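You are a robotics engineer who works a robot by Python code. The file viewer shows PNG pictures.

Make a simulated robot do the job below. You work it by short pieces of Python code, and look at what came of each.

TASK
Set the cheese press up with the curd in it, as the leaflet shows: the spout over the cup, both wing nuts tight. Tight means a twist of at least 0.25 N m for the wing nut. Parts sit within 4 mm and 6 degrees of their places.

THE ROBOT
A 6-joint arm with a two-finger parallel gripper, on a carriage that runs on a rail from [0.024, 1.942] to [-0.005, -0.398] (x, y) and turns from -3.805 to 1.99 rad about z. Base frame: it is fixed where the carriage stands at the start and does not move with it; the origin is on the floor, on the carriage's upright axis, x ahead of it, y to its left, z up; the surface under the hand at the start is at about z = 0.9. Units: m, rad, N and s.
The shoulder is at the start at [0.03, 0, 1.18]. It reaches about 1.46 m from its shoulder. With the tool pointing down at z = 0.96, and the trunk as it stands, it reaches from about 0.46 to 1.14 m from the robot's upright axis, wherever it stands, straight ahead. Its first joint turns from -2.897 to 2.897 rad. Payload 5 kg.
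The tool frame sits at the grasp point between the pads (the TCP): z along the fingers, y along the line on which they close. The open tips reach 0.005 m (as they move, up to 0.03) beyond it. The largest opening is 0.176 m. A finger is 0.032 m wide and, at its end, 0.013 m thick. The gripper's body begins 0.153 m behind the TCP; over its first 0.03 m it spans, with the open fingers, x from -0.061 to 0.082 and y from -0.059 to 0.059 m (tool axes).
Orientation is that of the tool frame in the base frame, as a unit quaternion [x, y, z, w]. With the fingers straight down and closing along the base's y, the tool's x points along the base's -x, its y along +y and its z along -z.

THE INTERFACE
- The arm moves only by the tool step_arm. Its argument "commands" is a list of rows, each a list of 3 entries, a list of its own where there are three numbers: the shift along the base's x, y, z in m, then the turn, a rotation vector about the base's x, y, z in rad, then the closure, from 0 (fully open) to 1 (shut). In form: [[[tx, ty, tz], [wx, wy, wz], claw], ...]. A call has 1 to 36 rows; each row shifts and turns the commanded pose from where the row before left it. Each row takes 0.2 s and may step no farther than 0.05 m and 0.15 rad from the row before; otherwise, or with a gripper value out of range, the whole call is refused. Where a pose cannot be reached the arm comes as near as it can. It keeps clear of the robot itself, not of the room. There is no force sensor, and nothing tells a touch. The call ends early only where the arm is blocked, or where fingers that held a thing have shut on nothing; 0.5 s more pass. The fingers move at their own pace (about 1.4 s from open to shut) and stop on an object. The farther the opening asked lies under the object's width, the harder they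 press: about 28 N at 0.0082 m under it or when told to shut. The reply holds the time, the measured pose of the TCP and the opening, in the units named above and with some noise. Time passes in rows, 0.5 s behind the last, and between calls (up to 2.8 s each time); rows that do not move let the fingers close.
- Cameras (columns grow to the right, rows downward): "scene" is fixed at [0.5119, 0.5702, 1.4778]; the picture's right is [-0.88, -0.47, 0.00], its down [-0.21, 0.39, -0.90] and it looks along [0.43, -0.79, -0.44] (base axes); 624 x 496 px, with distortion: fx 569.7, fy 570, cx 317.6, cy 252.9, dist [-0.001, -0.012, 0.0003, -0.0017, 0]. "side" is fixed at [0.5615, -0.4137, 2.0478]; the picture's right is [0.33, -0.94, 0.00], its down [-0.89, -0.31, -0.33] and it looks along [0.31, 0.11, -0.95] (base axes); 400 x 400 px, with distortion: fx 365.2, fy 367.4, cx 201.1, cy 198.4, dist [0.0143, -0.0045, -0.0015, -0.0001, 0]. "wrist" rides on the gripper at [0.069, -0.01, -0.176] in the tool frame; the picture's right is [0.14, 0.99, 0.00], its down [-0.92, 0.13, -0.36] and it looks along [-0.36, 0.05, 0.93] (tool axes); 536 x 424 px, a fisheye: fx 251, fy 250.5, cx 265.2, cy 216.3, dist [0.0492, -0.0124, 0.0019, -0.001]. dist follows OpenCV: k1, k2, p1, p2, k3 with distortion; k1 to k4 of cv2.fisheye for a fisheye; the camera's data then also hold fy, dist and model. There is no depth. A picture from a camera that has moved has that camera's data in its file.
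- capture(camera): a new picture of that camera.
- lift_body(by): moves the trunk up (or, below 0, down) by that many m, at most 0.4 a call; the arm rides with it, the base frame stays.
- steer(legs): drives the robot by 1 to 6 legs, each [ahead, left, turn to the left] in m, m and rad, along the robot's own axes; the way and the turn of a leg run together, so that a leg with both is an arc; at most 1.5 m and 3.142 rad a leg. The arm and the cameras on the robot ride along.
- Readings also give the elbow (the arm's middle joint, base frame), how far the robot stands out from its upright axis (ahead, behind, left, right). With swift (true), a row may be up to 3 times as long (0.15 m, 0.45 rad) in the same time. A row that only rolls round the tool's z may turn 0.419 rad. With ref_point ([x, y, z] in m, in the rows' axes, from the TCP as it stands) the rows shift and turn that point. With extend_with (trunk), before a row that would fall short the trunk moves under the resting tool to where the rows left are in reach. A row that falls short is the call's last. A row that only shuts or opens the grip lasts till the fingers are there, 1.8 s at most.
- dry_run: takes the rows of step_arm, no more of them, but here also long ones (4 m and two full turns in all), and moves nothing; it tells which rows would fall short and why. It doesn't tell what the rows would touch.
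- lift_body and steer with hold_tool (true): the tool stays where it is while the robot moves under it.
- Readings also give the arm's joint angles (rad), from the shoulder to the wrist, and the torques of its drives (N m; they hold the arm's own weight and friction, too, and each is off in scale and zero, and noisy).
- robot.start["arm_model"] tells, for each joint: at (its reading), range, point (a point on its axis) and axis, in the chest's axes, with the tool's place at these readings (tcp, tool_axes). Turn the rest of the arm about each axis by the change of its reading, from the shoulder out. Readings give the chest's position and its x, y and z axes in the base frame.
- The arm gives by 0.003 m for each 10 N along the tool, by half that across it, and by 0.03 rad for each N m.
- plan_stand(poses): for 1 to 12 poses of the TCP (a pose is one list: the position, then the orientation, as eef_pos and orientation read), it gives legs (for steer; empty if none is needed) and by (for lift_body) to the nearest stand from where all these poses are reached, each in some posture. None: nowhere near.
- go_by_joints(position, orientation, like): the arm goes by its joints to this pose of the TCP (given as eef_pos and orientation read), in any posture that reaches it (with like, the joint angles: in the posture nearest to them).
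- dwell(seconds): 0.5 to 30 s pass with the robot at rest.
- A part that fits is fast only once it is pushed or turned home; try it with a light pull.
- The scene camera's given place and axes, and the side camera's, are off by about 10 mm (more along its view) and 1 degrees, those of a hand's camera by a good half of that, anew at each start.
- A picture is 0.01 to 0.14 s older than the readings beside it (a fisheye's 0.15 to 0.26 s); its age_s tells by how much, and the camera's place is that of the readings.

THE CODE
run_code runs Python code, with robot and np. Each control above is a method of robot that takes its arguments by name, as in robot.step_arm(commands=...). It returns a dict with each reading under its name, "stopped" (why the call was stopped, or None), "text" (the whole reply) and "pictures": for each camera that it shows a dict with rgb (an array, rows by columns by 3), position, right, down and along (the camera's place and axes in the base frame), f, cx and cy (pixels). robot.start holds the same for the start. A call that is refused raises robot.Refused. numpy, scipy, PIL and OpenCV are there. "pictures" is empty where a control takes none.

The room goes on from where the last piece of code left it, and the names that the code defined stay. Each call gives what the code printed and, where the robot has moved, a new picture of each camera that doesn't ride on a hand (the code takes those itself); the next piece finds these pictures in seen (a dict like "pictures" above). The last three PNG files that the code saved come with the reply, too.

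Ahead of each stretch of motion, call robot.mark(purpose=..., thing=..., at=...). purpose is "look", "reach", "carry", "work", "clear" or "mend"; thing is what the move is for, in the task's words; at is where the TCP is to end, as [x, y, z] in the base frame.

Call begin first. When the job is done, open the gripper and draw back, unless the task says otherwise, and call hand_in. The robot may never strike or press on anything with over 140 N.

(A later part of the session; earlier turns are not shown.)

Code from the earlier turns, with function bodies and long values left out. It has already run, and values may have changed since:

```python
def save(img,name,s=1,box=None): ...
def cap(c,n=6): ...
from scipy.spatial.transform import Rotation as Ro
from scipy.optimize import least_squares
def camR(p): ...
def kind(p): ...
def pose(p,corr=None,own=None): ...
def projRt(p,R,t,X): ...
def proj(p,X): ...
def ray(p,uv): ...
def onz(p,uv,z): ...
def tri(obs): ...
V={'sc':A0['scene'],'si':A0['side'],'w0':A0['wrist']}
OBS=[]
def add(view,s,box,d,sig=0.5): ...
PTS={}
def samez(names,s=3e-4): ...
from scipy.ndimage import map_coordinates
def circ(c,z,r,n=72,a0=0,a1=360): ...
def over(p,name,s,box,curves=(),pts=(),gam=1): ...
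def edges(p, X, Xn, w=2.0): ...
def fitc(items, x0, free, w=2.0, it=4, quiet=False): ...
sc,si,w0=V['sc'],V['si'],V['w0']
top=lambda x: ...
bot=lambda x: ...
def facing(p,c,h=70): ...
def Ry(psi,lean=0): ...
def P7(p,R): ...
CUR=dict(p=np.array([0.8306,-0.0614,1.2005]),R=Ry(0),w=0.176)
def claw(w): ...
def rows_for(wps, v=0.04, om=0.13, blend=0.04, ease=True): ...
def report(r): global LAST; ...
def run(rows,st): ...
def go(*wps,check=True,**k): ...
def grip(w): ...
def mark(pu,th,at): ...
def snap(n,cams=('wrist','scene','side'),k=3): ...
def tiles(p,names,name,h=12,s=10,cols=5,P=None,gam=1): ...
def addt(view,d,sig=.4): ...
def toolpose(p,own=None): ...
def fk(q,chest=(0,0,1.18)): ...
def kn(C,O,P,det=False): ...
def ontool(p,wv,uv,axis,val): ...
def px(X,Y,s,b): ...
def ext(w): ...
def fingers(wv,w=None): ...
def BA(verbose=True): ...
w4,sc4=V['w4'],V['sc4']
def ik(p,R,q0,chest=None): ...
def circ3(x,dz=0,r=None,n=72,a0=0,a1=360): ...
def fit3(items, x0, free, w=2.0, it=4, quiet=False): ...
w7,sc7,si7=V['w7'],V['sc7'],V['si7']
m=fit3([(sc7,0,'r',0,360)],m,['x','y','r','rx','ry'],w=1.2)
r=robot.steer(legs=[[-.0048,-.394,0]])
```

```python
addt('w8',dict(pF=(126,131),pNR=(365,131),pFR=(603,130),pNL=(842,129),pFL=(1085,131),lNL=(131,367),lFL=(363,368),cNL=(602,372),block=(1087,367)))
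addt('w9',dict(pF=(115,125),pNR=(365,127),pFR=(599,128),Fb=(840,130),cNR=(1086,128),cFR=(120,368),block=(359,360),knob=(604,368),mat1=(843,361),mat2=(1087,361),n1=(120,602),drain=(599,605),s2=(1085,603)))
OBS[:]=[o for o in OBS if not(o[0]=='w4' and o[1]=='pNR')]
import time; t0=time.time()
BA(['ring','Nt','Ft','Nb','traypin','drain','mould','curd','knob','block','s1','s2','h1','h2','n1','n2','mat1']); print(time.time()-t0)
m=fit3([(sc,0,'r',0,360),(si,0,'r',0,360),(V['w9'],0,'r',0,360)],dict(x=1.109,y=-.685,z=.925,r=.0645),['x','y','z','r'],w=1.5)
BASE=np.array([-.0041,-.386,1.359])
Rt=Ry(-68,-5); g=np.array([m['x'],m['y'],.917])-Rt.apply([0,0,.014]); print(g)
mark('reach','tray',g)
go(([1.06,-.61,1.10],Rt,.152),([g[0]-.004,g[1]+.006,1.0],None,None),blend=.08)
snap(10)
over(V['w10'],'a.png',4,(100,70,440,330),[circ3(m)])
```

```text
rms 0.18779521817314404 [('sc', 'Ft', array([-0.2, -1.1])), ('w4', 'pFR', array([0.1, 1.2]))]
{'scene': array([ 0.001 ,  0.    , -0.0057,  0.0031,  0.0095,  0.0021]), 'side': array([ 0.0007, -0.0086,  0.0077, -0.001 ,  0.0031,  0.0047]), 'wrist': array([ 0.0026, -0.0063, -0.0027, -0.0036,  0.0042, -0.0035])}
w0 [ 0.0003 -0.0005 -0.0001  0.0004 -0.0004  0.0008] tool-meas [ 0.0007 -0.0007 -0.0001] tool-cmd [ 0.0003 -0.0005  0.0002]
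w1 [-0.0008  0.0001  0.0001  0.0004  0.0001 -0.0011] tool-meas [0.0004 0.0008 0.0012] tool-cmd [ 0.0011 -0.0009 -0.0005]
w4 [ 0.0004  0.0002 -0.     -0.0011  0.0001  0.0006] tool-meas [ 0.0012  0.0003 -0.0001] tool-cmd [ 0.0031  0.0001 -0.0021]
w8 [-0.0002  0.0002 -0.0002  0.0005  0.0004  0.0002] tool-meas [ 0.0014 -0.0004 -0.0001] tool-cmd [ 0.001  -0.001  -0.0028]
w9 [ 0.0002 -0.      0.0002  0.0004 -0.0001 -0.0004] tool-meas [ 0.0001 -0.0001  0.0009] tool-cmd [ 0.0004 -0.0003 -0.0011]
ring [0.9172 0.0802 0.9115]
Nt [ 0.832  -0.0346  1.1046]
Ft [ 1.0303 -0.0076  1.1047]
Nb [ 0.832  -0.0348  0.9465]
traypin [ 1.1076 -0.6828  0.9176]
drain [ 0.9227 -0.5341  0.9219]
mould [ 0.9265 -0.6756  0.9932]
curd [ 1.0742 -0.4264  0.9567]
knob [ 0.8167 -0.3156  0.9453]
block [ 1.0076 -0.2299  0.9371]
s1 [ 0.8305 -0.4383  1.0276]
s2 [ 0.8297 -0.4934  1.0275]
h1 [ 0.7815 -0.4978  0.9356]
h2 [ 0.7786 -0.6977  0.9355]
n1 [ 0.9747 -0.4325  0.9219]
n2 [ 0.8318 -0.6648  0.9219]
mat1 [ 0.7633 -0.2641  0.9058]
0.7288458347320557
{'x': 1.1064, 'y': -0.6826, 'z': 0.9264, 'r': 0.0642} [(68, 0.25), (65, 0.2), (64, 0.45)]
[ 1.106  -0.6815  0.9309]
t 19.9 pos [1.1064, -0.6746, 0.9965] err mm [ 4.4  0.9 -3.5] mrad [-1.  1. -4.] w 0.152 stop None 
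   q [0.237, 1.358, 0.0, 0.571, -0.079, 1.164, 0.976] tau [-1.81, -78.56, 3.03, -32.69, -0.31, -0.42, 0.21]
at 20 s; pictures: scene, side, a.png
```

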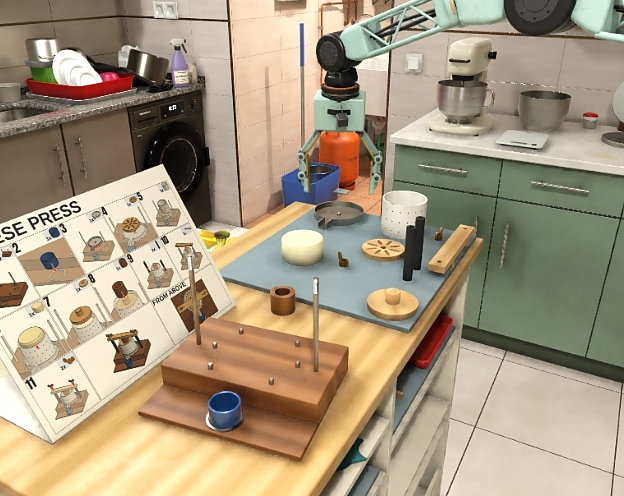

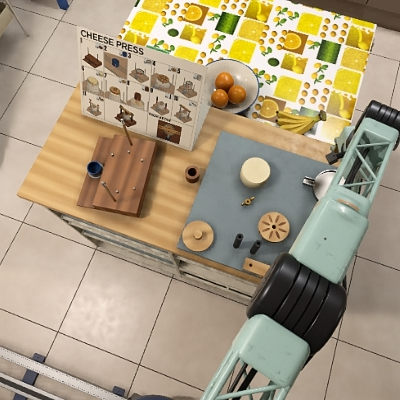

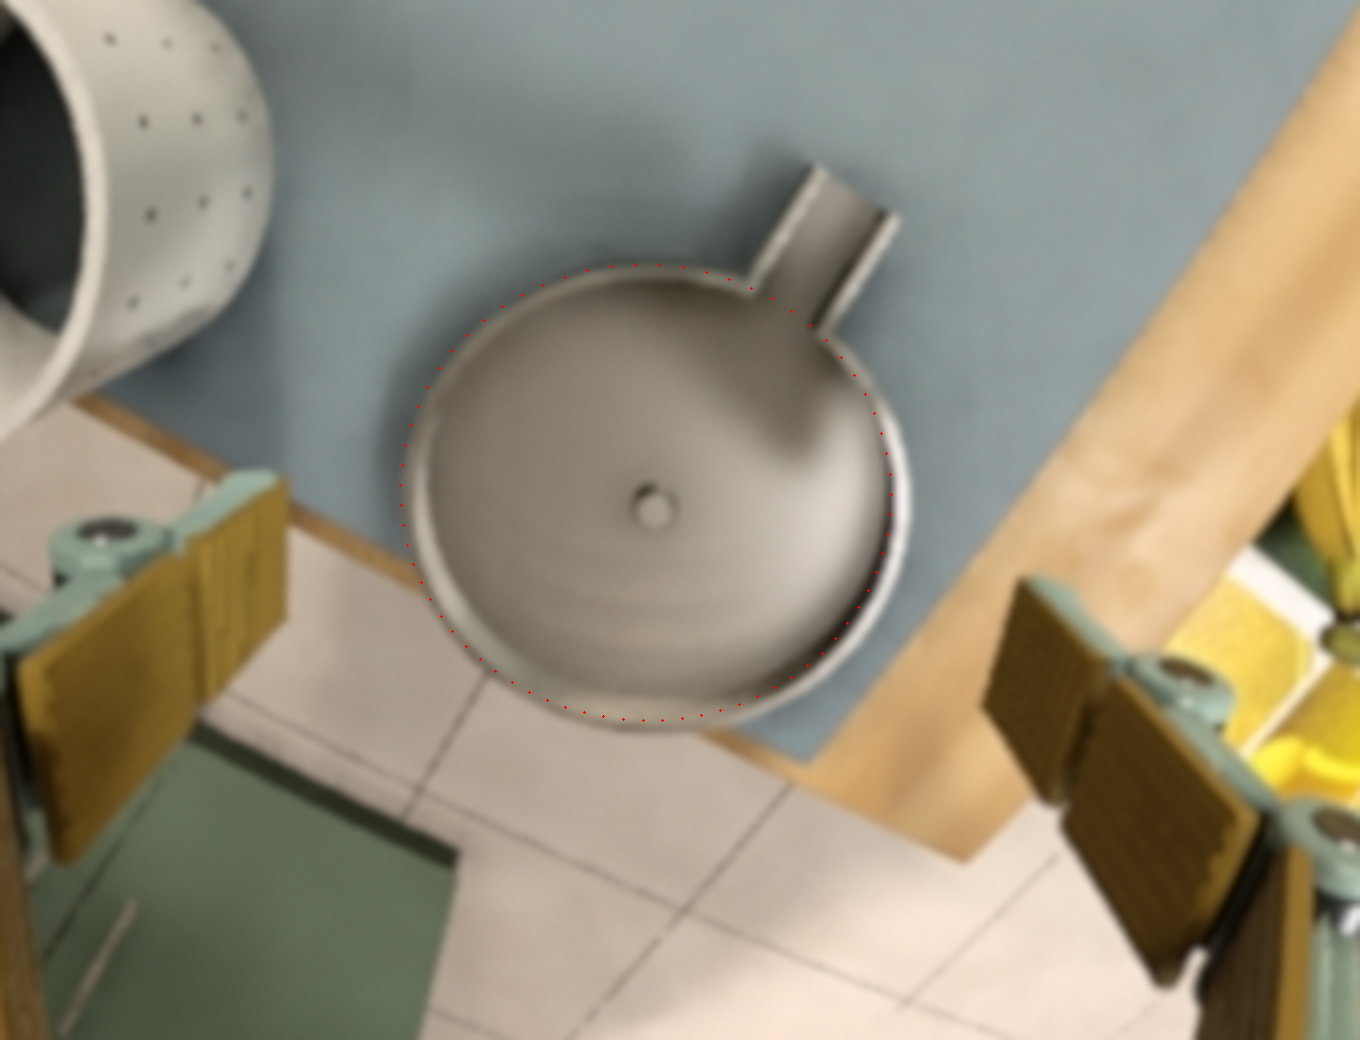

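```python
w10=V['w10']
def circfit(P):
    P=np.array(P)[:,:2]; s=least_squares(lambda v:np.linalg.norm(P-v[:2],axis=1)-v[2],np.r_[P.mean(0),.05]); return s.x,s.fun
B=(100,70)
c,e=circfit([onz(w10,px(*uv,4,B),.9262) for uv in[(407,500),(912,500),(655,730),(650,264),(470,658),(850,655),(470,335),(860,365)]]); print(c,e)
print(onz(w10,px(654,510,4,B),.9176))
S=[onz(w10,px(*uv,4,B),.9245) for uv in[(820,167),(897,217),(752,285),(823,328)]]; print(np.array(S))
d=(S[0]+S[1])[:2]/2-c[:2]; SP0=np.degrees(np.arctan2(d[1],d[0])); print(SP0,np.linalg.norm(d))
g=np.array([c[0],c[1],.9185])-Rt.apply([0,0,.014]); print(g,toolpose(w10)[1])
off=np.array([.002,0,-.003])
mark('reach','tray',g)
go((g-off+[0,0,.02],None,None),(g-off,None,None),v=.025)
snap(11)
print(toolpose(V['w11'])[1])
over(V['w11'],'a.png',4,(100,70,440,330),[circ(c,.9262,c[2])])
over(V['sc11'],'b.png',10,(290,160,400,250),fingers('w11'))
```

```text
[ 1.1101 -0.6829  0.0666] [-0.0007  0.0004 -0.001  -0.0001  0.0007  0.0008  0.0008 -0.0009]
[ 1.1096 -0.6836  0.9176]
[[ 1.0982 -0.5855  0.9245]
 [ 1.1203 -0.5857  0.9245]
 [ 1.0993 -0.6182  0.9245]
 [ 1.1198 -0.6183  0.9245]]
90.50940237499853 0.09727218115025585
[ 1.1096 -0.6817  0.9324] [ 1.1054 -0.6756  0.9983]
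t 21.2 pos [1.109, -0.6827, 0.9324] err mm [ 1.4 -1.  -3. ] mrad [-2. -1. -4.] w 0.152 stop None 
   q [0.243, 1.454, 0.0, 0.48, -0.079, 1.155, 0.972] tau [0.04, -78.9, 2.14, -31.32, -0.47, -0.51, 0.69]
[ 1.1088 -0.6826  0.933 ]
at 21 s; pictures: scene, side, a.png, b.png
```

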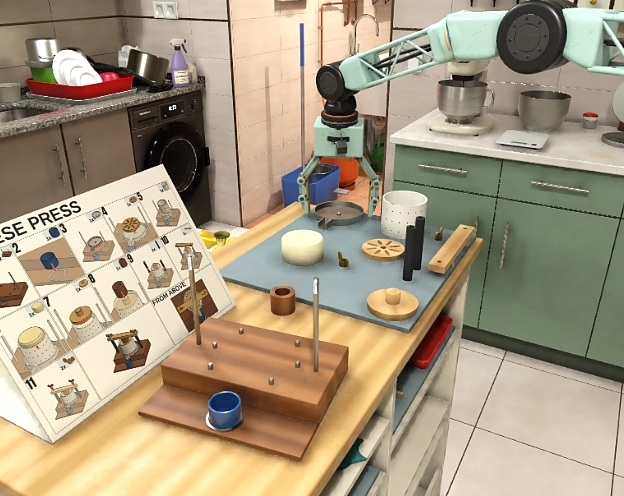

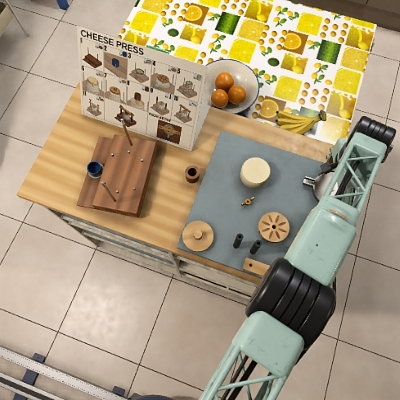

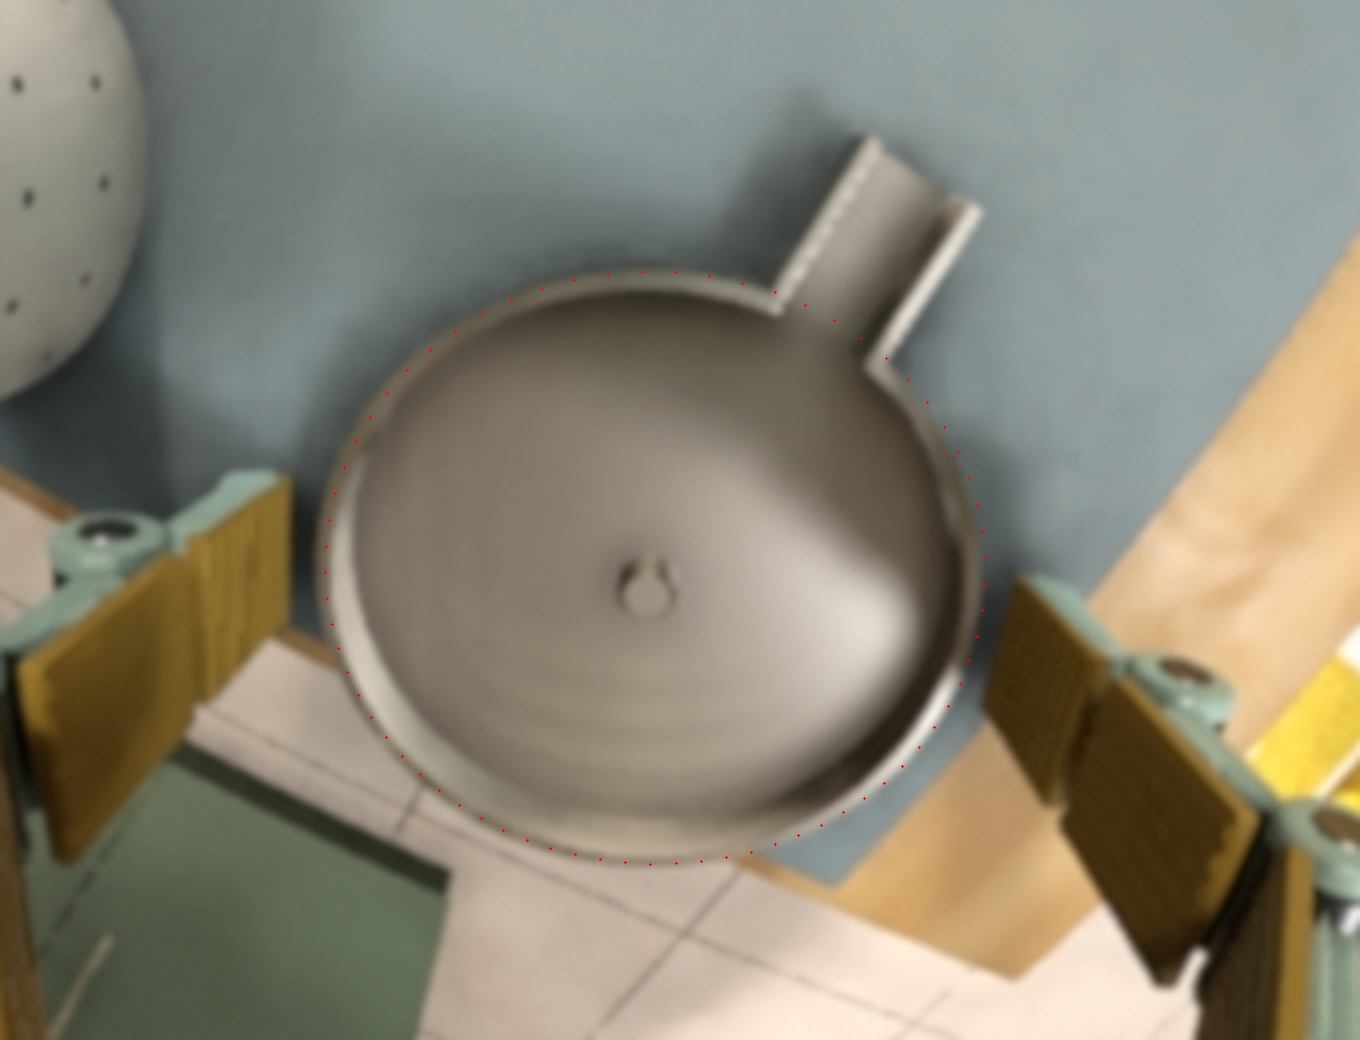

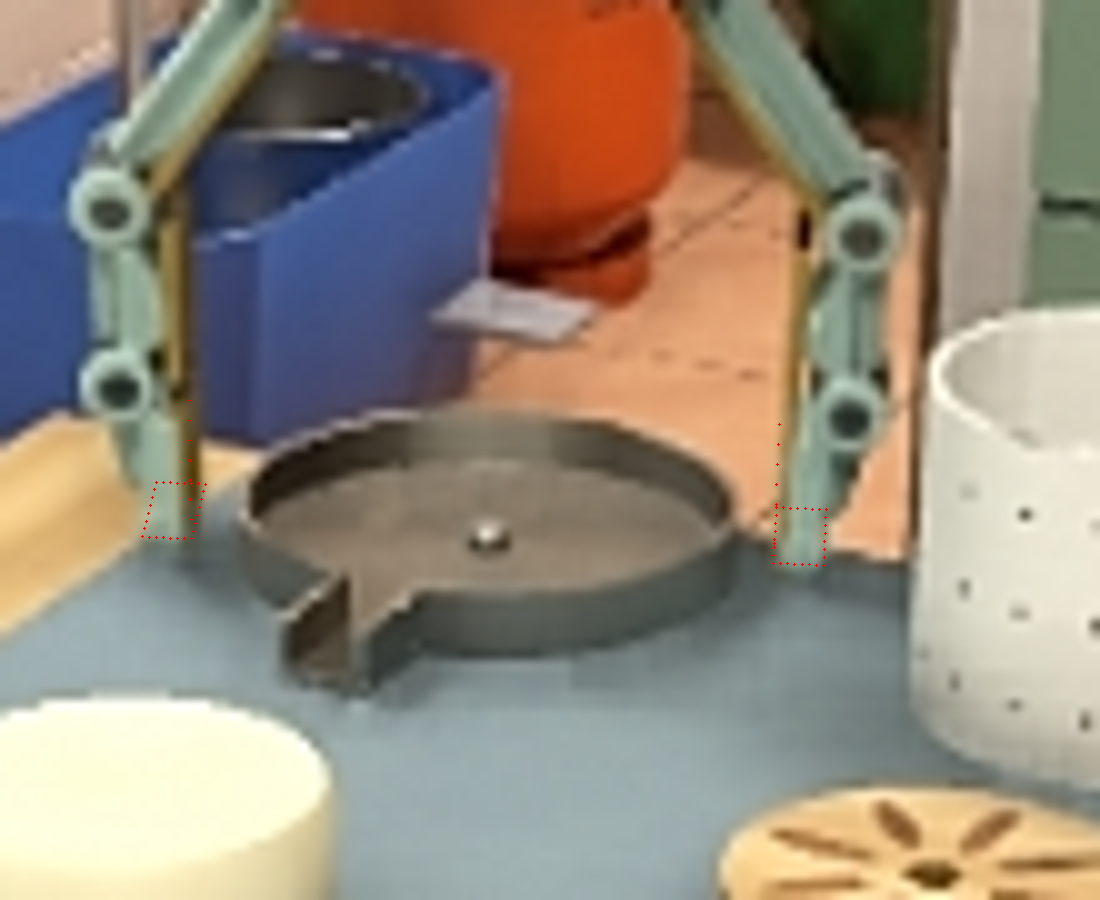

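```python
grip(.122)
snap(12)
save(V['w12']['rgb'],'a.png',4,(100,70,440,330))
```

```text
t 21.9 pos [1.1098, -0.6824, 0.933] err mm [ 2.2 -0.7 -2.4] mrad [-2. -1. -4.] w 0.1315 stop None 
   q [0.243, 1.454, 0.0, 0.478, -0.079, 1.157, 0.972] tau [-2.06, -74.57, 2.05, -27.62, -0.5, -0.44, 0.17]
at 22 s; pictures: scene, side, a.png
```

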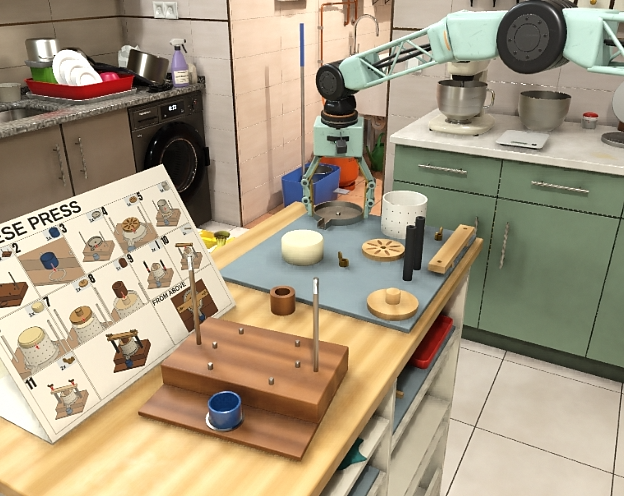

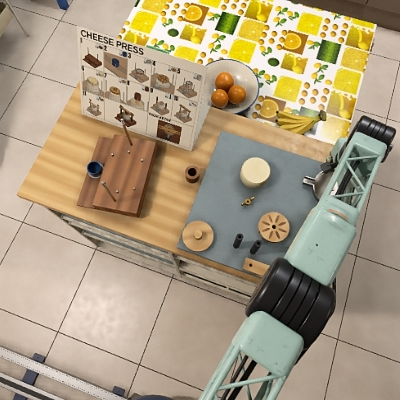

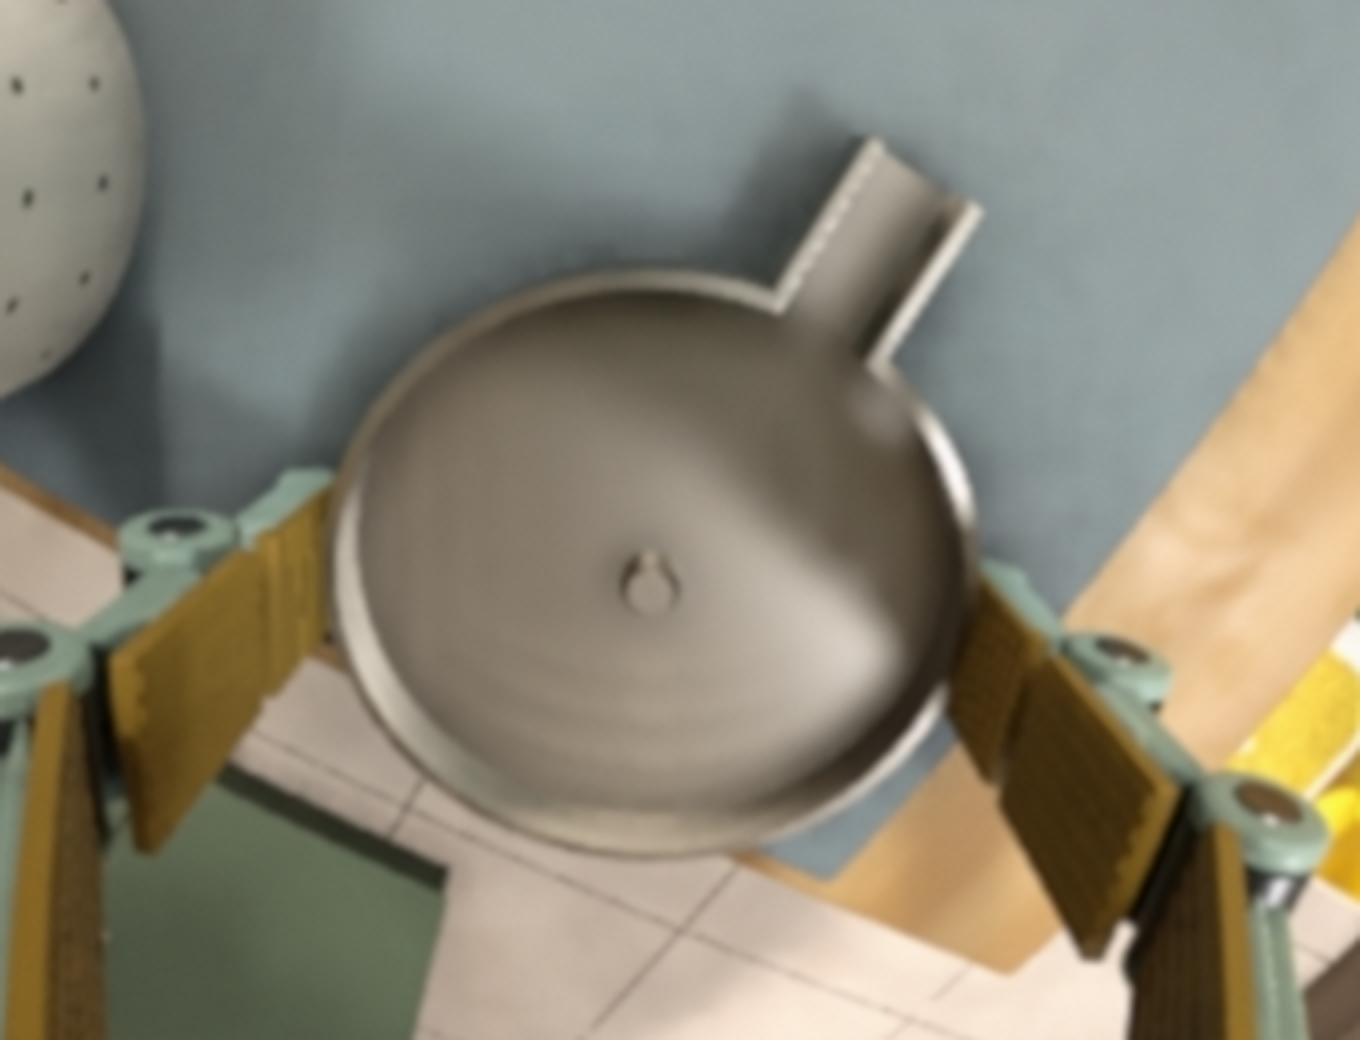

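```python
pins=['pN','pF','pNR','pFR','pNL','pFL']
cp,e=circfit([PTS[k] for k in pins]); print(cp,e,(PTS['Nt']+PTS['Ft'])/2)
C0=(cp[:2]+(PTS['Nt']+PTS['Ft'])[:2]/2)/2
d=PTS['Ft']-PTS['Nt']; AX=np.degrees(np.arctan2(d[1],d[0])); print(C0,AX)
Rp=Ry(-68+(AX+90-90.3),-5)
pl=np.array([C0[0],C0[1],.9465+.011])-Rp.apply([0,0,.014]); print(pl)
mark('carry','tray',pl)
o=np.array([.001,0,-.003])
go((CUR['p']+[-.004,.004,.09],None,None),([.955,-.2,1.155],Rp,None),(pl-o+[0,0,.18],None,None),(pl-o+[0,0,.13],None,None),blend=.03)
snap(13)
save(V['w13']['rgb'],'a.png',2.6)
```

```text
[ 0.9307 -0.0215  0.0707] [ 0.0001  0.0001  0.0001 -0.0001 -0.0001  0.0001] [ 0.9311 -0.0211  1.1046]
[ 0.9309 -0.0213] 7.757655679648398
[ 0.9303 -0.0202  0.9714]
t 26.8 pos [0.9284, -0.0191, 1.1043] err mm [-0.9  1.1 -0.1] mrad [-1. -2. -5.] w 0.1315 stop None 
   q [-0.421, 0.983, 0.0, 1.229, -0.113, 0.922, 1.545] tau [-1.51, -68.47, 2.92, -28.55, -0.32, -0.44, 0.31]
at 27 s; pictures: scene, side, a.png
```

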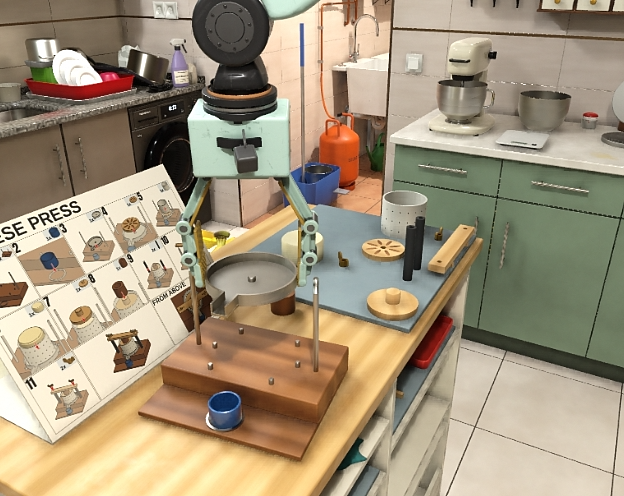

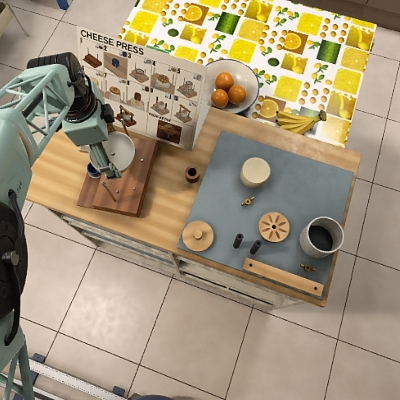

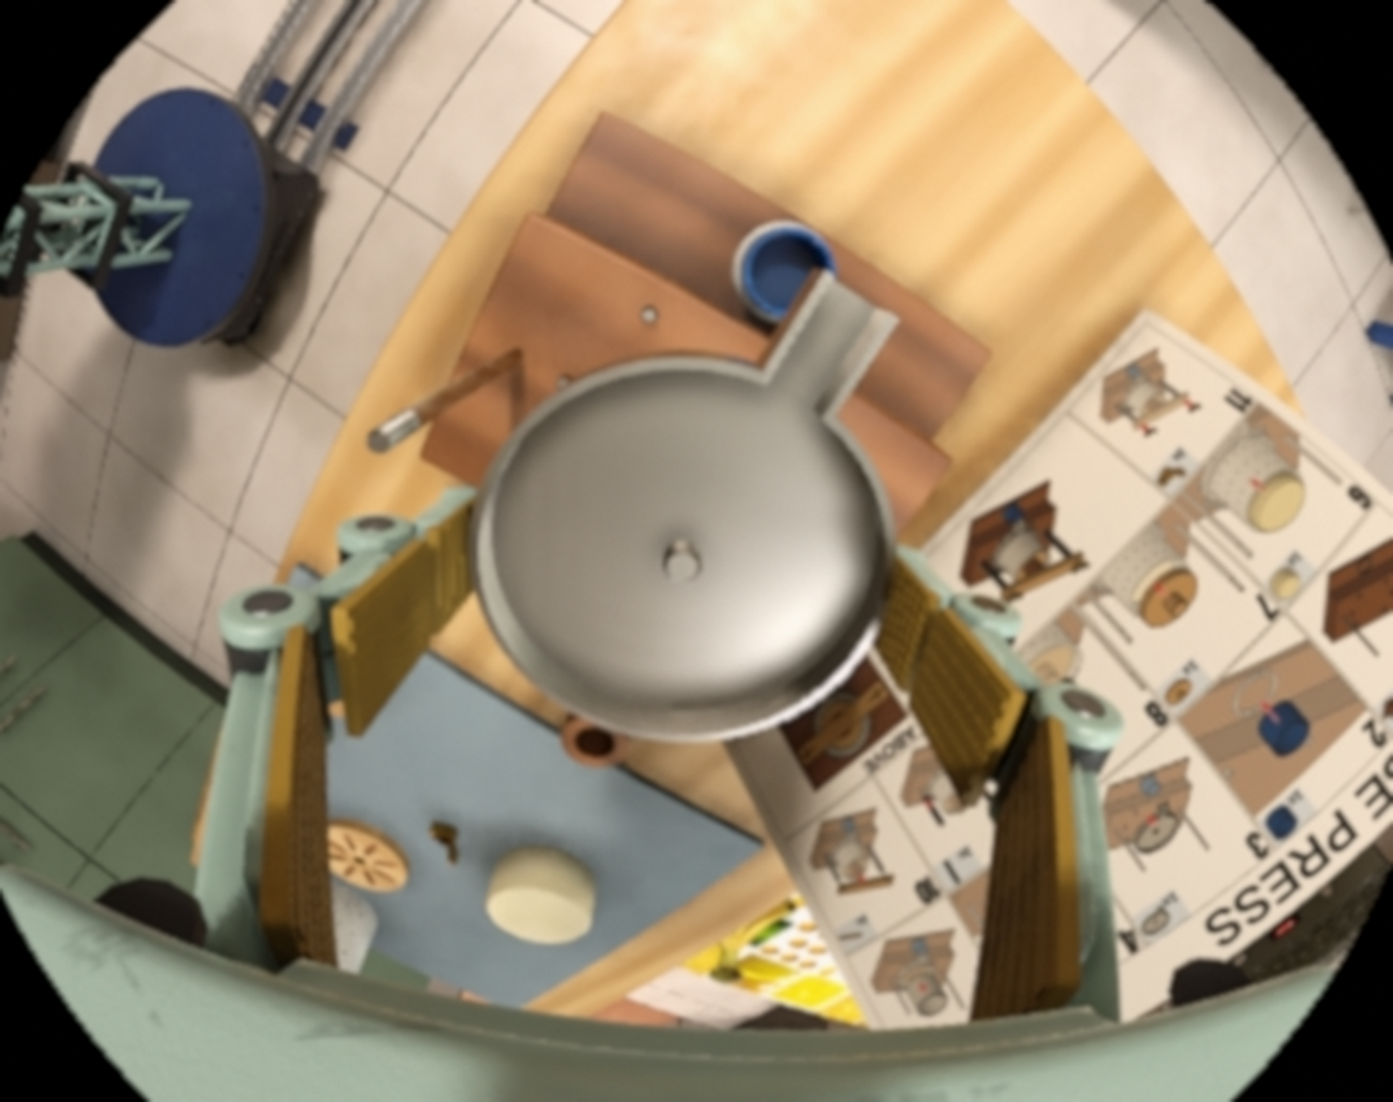

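```python
o=np.array([.0,0,-.002])
go((pl-o+[0,0,.04],None,None),(pl-o+[0,0,.017],None,None),v=.03)
snap(14)
w,s=V['w14'],V['sc14']
print(toolpose(w)[1]-pl)
tiles(w,['pNL','pFL','pN','Nb','Fb','lNL','lFL','cNL','cFL','Nt'],'a.png')
save(w['rgb'],'b.png',4,(100,70,440,330))
save(s['rgb'],'c.png',9,(180,305,330,405))
```

```text
t 28.2 pos [0.9276, -0.0178, 0.9869] err mm [-2.7  2.4 -3.5] mrad [-3. -1. -5.] w 0.1315 stop None 
   q [-0.421, 1.101, 0.0, 1.232, -0.127, 0.803, 1.564] tau [0.94, -70.4, 2.45, -26.81, -0.33, -0.62, 0.44]
[-0.0001  0.0021  0.017 ]
at 28 s; pictures: scene, side, a.png, b.png, c.png
```

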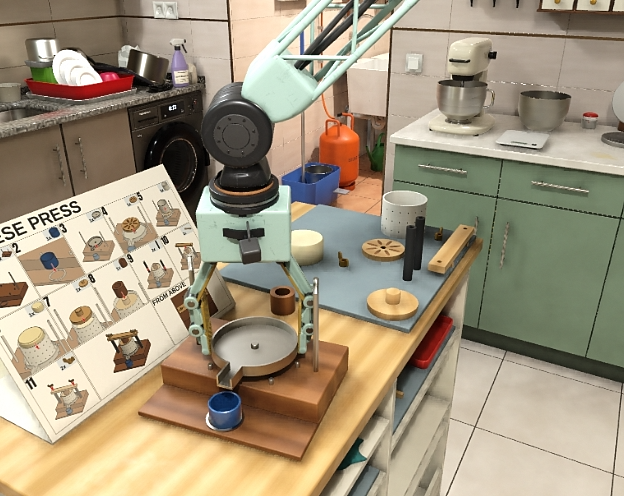

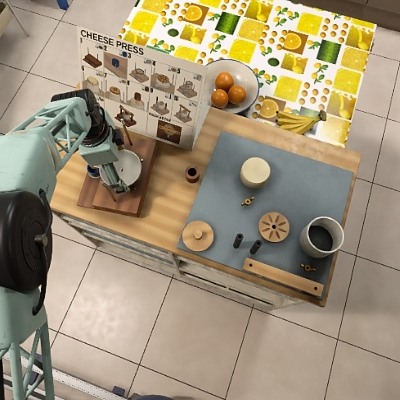

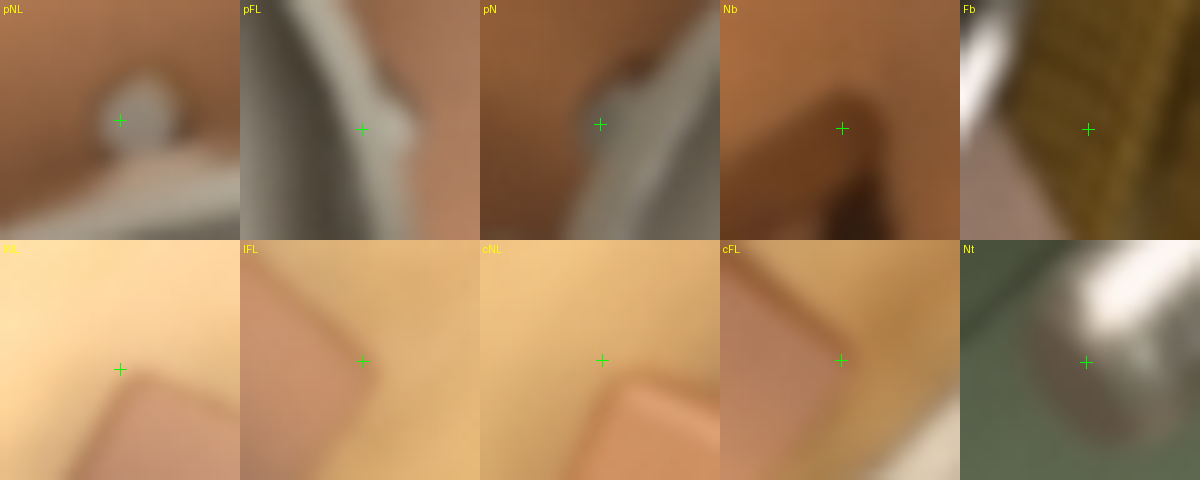

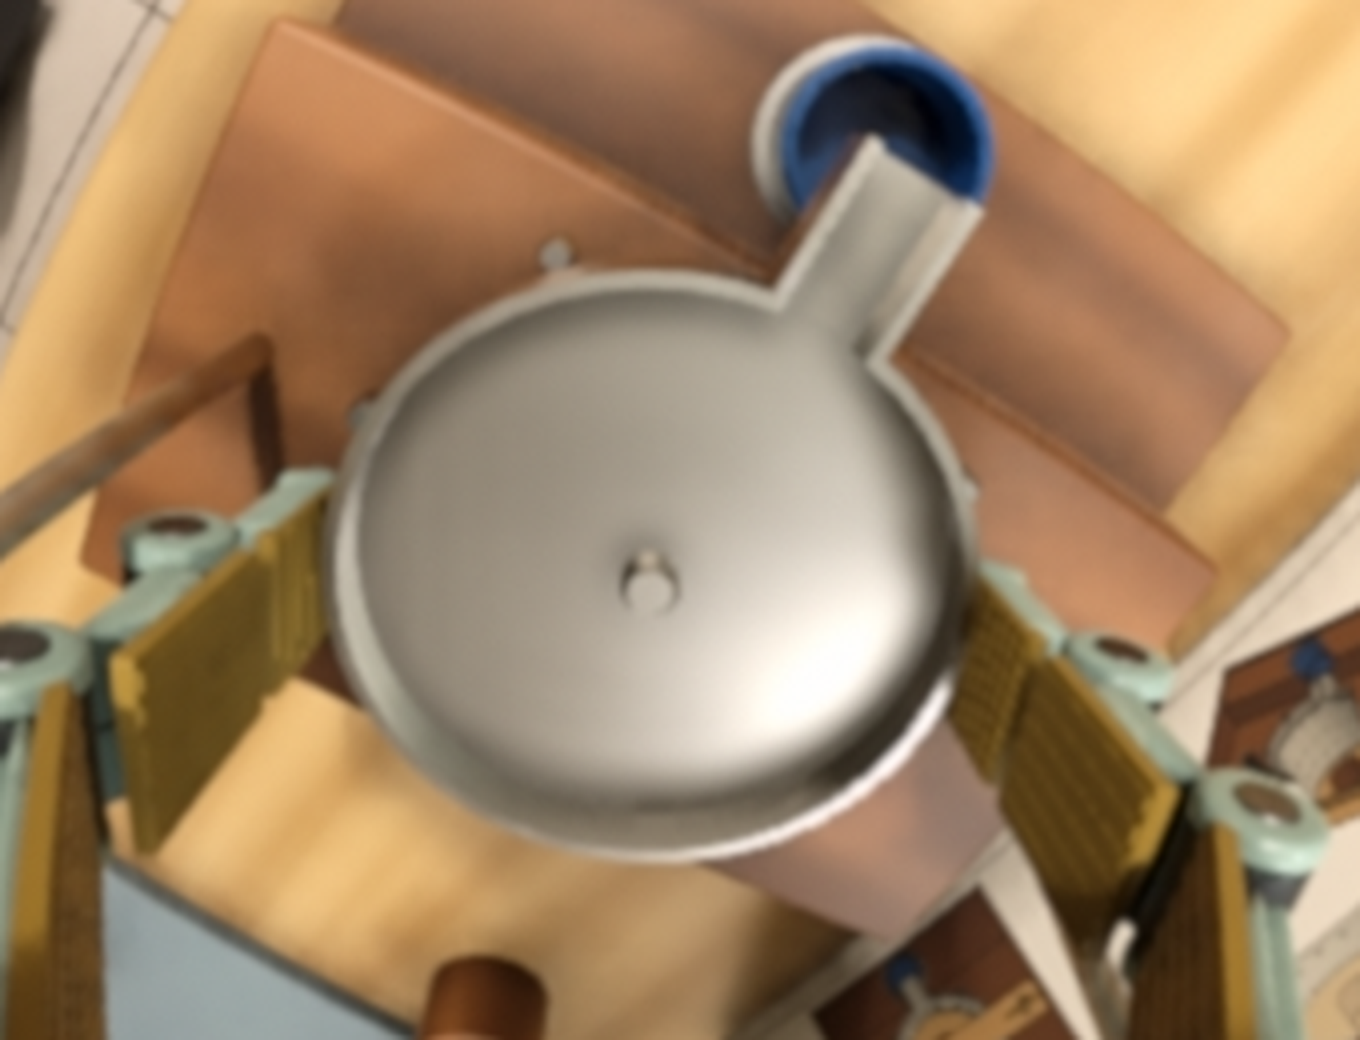

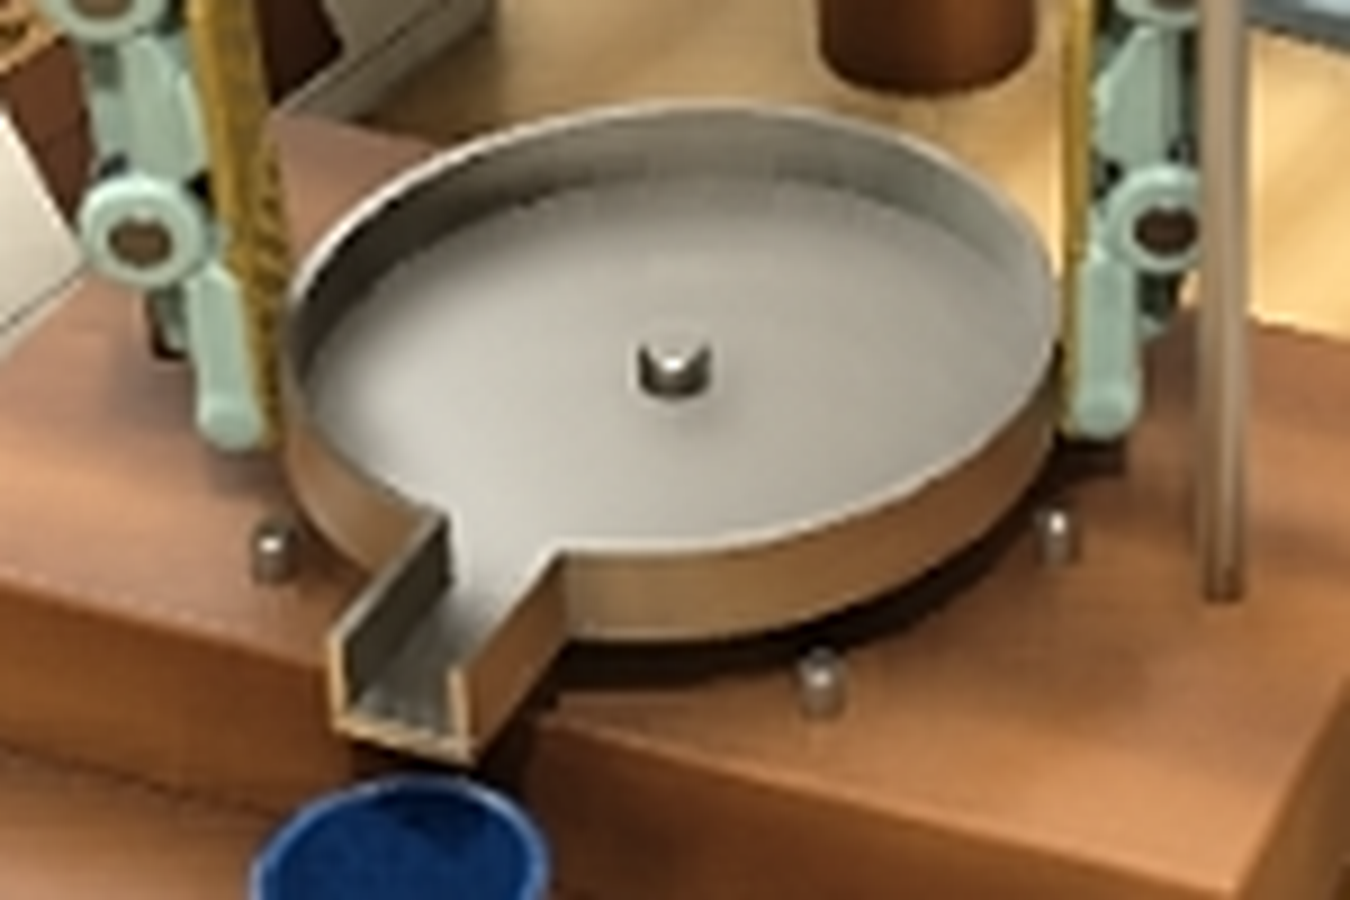

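```python
def refine(view,d=None,extra=()):
    p=V[view]
    if d: addt(view,d)
    ob=[o for o in OBS if o[0]==view and o[1] in PTS]
    def f(o):
        R,t=pose(p,None,o); e=projRt(p,R,t,np.array([PTS[q[1]] for q in ob]))-np.array([q[2] for q in ob])
        return np.r_[(e/np.array([q[3] for q in ob])[:,None]).ravel(),o/np.array([.001]*3+[.0015]*3)]
    s=least_squares(f,np.zeros(6),x_scale=.001,loss='soft_l1',f_scale=1.5); p['own']=s.x
    print(view,'own',s.x,'res',(s.fun[:-6]*.4).round(1),'tool',toolpose(p)[1],'-cmd',toolpose(p)[1]-p['cmd']['p'])
refine('w14',dict(pNL=(136,117),pFL=(379,129),pN=(614,127),Nb=(847,129),lNL=(134,367),lFL=(381,369),cNL=(620,367),cFL=(863,354),Nt=(1108,375)))
B=(100,70);B2=(180,305)
def t2(a,b): 
    X=tri([(w,px(*a,4,B)),(s,px(*b,9,B2))]); print(X,proj(w,X)[0]-px(*a,4,B),proj(s,X)[0]-px(*b,9,B2)); return X
c=t2((650,592),(674,347)); a=t2((875,142),(457,672)); b=t2((975,206),(335,638)); a2=t2((777,306),(558,551)); b2=t2((876,363),(440,511))
for q in((a+b)/2,(a2+b2)/2): print(np.degrees(np.arctan2(*(q-c)[1::-1])))
m=fit3([(w,0,'r',120,420),(s,0,'r',220,390)],dict(x=c[0],y=c[1],z=.982,r=.066),['x','y','z','r','rx','ry'],w=1.5)
print(C0)
over(w,'a.png',6,(160,110,370,300),[circ3(m)]); over(s,'b.png',9,(180,305,330,405),[circ3(m),circ3(m,-.018)])
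```

```text
w14 own [-0.0011 -0.0006 -0.0003 -0.0009  0.0002 -0.0014] res [ 0.3  0.5  0.1  0.2  0.2 -0.1  1.   0.1 -0.   0.1 -0.4 -0.7 -0.3 -0.7 -0.7  0.6 -0.3 -0.1] tool [ 0.9289 -0.019   0.9882] -cmd [-0.0014  0.0012 -0.0022]
[ 0.9291 -0.0193  0.9738] [0.01   0.0003] [ 0.0054 -0.0005]
[0.9056 0.0753 0.9805] [-0.0164 -0.0031] [-0.0082 -0.0011]
[0.9262 0.0784 0.9814] [0.0188 0.0053] [0.0096 0.0025]
[0.9107 0.0419 0.9789] [-0.5816 -0.0795] [-0.2944 -0.0166]
[0.9306 0.0454 0.9821] [-0.4837 -0.1169] [-0.2463 -0.0476]
97.84205063750422
97.63459829199925
{'x': 0.9318, 'y': -0.0233, 'z': 0.9724, 'r': 0.0698, 'rx': -0.0034, 'ry': -0.0142} [(54, 0.15), (27, 0.4)]
[ 0.9309 -0.0213]
at 28 s; pictures: a.png, b.png
```

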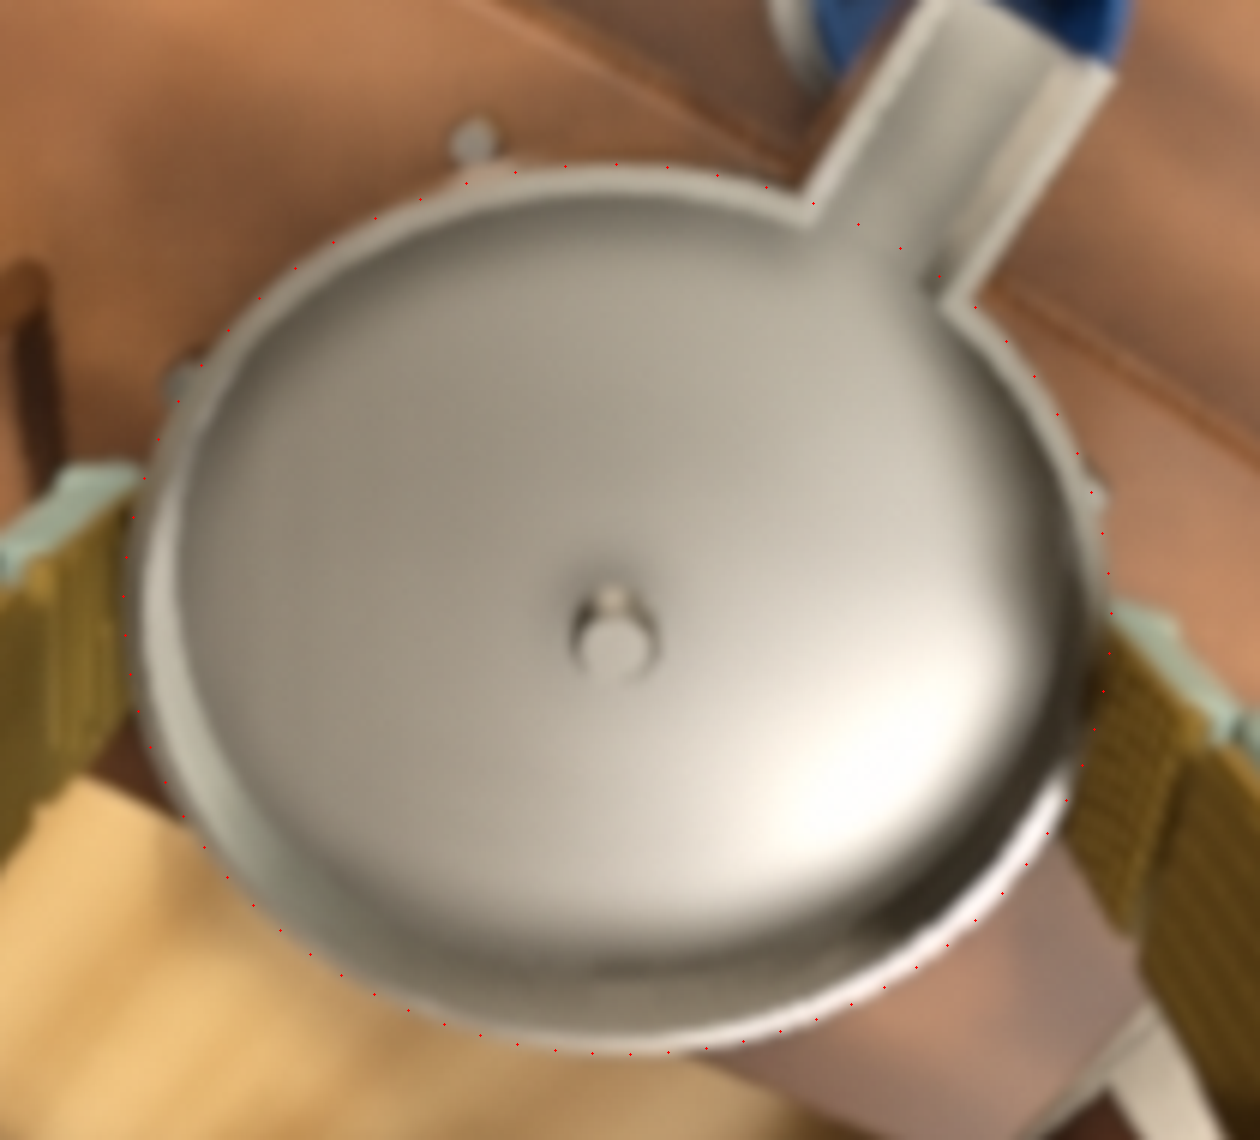

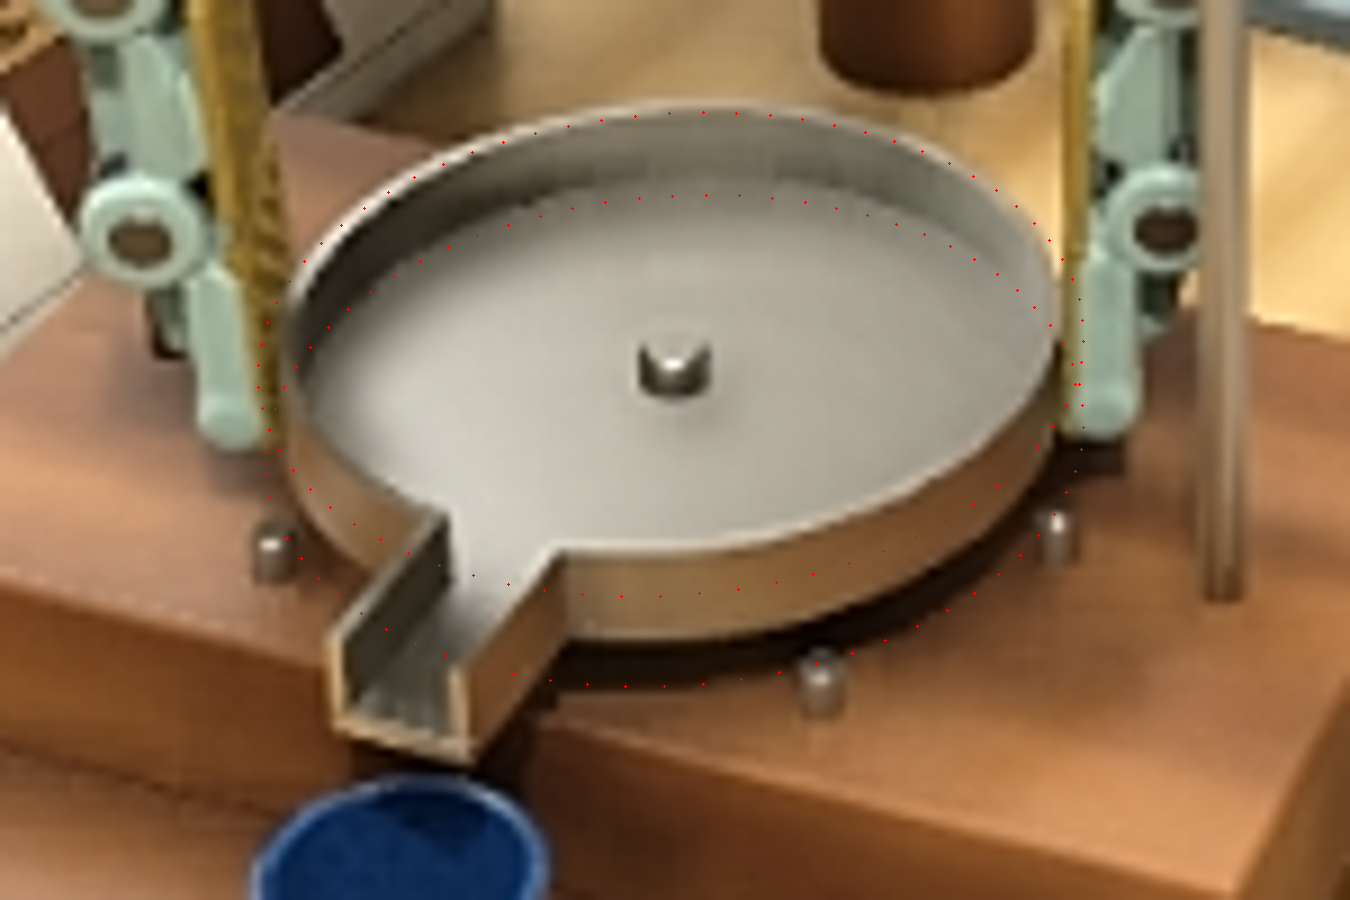

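```python
m=fit3([(w,0,'r',120,420),(s,0,'r',130,200),(s,0,'r',250,370)],dict(x=c[0],y=c[1],z=.981,r=.066),['x','y','z'],w=1.2)
def lk(pa,pb,uva,uvb,h=7):
    g=np.mgrid[-h:h+1,-h:h+1].reshape(2,-1)
    def S(p,uv): return np.stack([map_coordinates(np.asarray(p['rgb'][:,:,c],float),[g[0]+uv[1],g[1]+uv[0]],order=1,mode='nearest') for c in range(3)],1)
    A=S(pa,uva); A=A-A.mean(0)
    def f(uv):
        Bq=S(pb,uv); Bq=Bq-Bq.mean(0); return (A/np.linalg.norm(A)-Bq/np.linalg.norm(Bq)).ravel()
    c=min([np.array(uvb)+[i,j] for i in range(-3,4) for j in range(-3,4)],key=lambda u:(f(u)**2).sum())
    s=least_squares(f,c,diff_step=None,x_scale=1); return s.x,1-s.cost
def follow(va,vb,names=None):
    OBS[:]=[o for o in OBS if o[0]!=vb]
    for o in list(OBS):
        if o[0]==va and o[1] in PTS and (names is None or o[1] in names):
            uv,q=lk(V[va],V[vb],o[2],proj(V[vb],PTS[o[1]])[0])
            if q>.9: OBS.append((vb,o[1],uv,o[3]))
            else: print('drop',o[1],round(q,2))
    refine(vb)
go((CUR['p']+[.0017,-.0021,-.004],None,None))
snap(15)
follow('w14','w15',['pNL','Nb','lNL','lFL','cNL','cFL'])
uv,q=lk(s,V['sc15'],px(674,360,9,B2),px(674,378,9,B2)); uv=uv-[0,13/9]
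print(q,tri([(V['w15'],px(650,592,4,B)),(V['sc15'],uv)]),C0)
```

```text
{'x': 0.9288, 'y': -0.0188, 'z': 0.9821, 'r': 0.066} [(53, 0.31), (14, 0.35), (16, 0.29)]
t 28.7 pos [0.93, -0.0207, 0.9849] err mm [-2.   1.6 -1.5] mrad [-1. -2. -3.] w 0.1315 stop None 
   q [-0.417, 1.105, 0.0, 1.23, -0.124, 0.801, 1.559] tau [-0.57, -72.47, 2.25, -27.99, -0.44, -0.6, 0.52]
drop pNL 0.85
w15 own [-0.0006  0.0002  0.001   0.0001  0.0006 -0.0002] res [ 0.7  0.4 -0.  -0.  -0.2 -0.4 -0.4 -1.2 -0.   0.8] tool [ 0.93   -0.0216  0.9858] -cmd [-0.002   0.0007 -0.0006]
0.9828136689157362 [ 0.9301 -0.0217  0.9718] [ 0.9309 -0.0213]
at 29 s; pictures: scene, side
```

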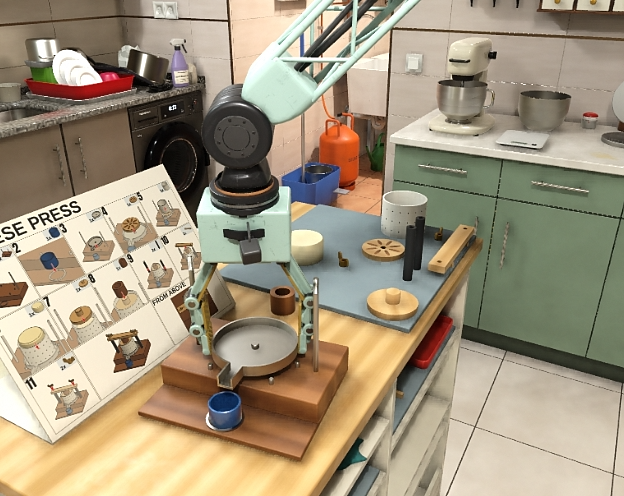

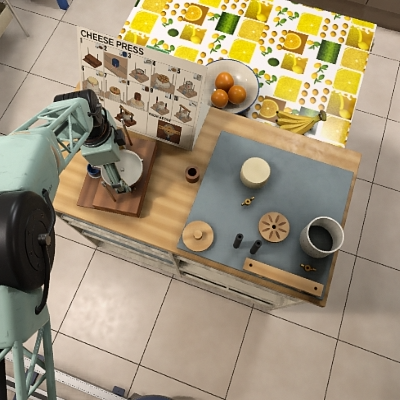

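```python
def down(dz,dxy=(0,0),v=.004):
    return go((CUR['p']+[dxy[0],dxy[1],-min(dz,.002)],None,None),(CUR['p']+[dxy[0],dxy[1],-dz],None,None),v=v,ease=False,blend=0,check=False)
r=down(.009,(.0007,0))
if r['joint torques'][1]<-66: r=down(.007)
snap(16)
save(V['sc16']['rgb'],'a.png',9,(180,305,330,405))
save(V['w16']['rgb'],'b.png',4,(100,70,440,330))
```

```text
t 29.5 pos [0.9317, -0.0224, 0.9766] err mm [-1.  -0.1 -0.8] mrad [ 0. -8. -6.] w 0.1315 stop None 
   q [-0.417, 1.114, 0.0, 1.232, -0.131, 0.785, 1.566] tau [-0.55, -71.74, 2.78, -25.32, -0.51, -1.58, 0.52]
t 30.2 pos [0.9309, -0.0222, 0.973] err mm [-1.8  0.1  2.6] mrad [ 10. -11.  -3.] w 0.1315 stop None 
   q [-0.414, 1.114, 0.0, 1.237, -0.12, 0.771, 1.555] tau [2.89, -63.45, 2.81, -25.03, -0.92, -2.88, 0.5]
at 30 s; pictures: scene, side, a.png, b.png
```

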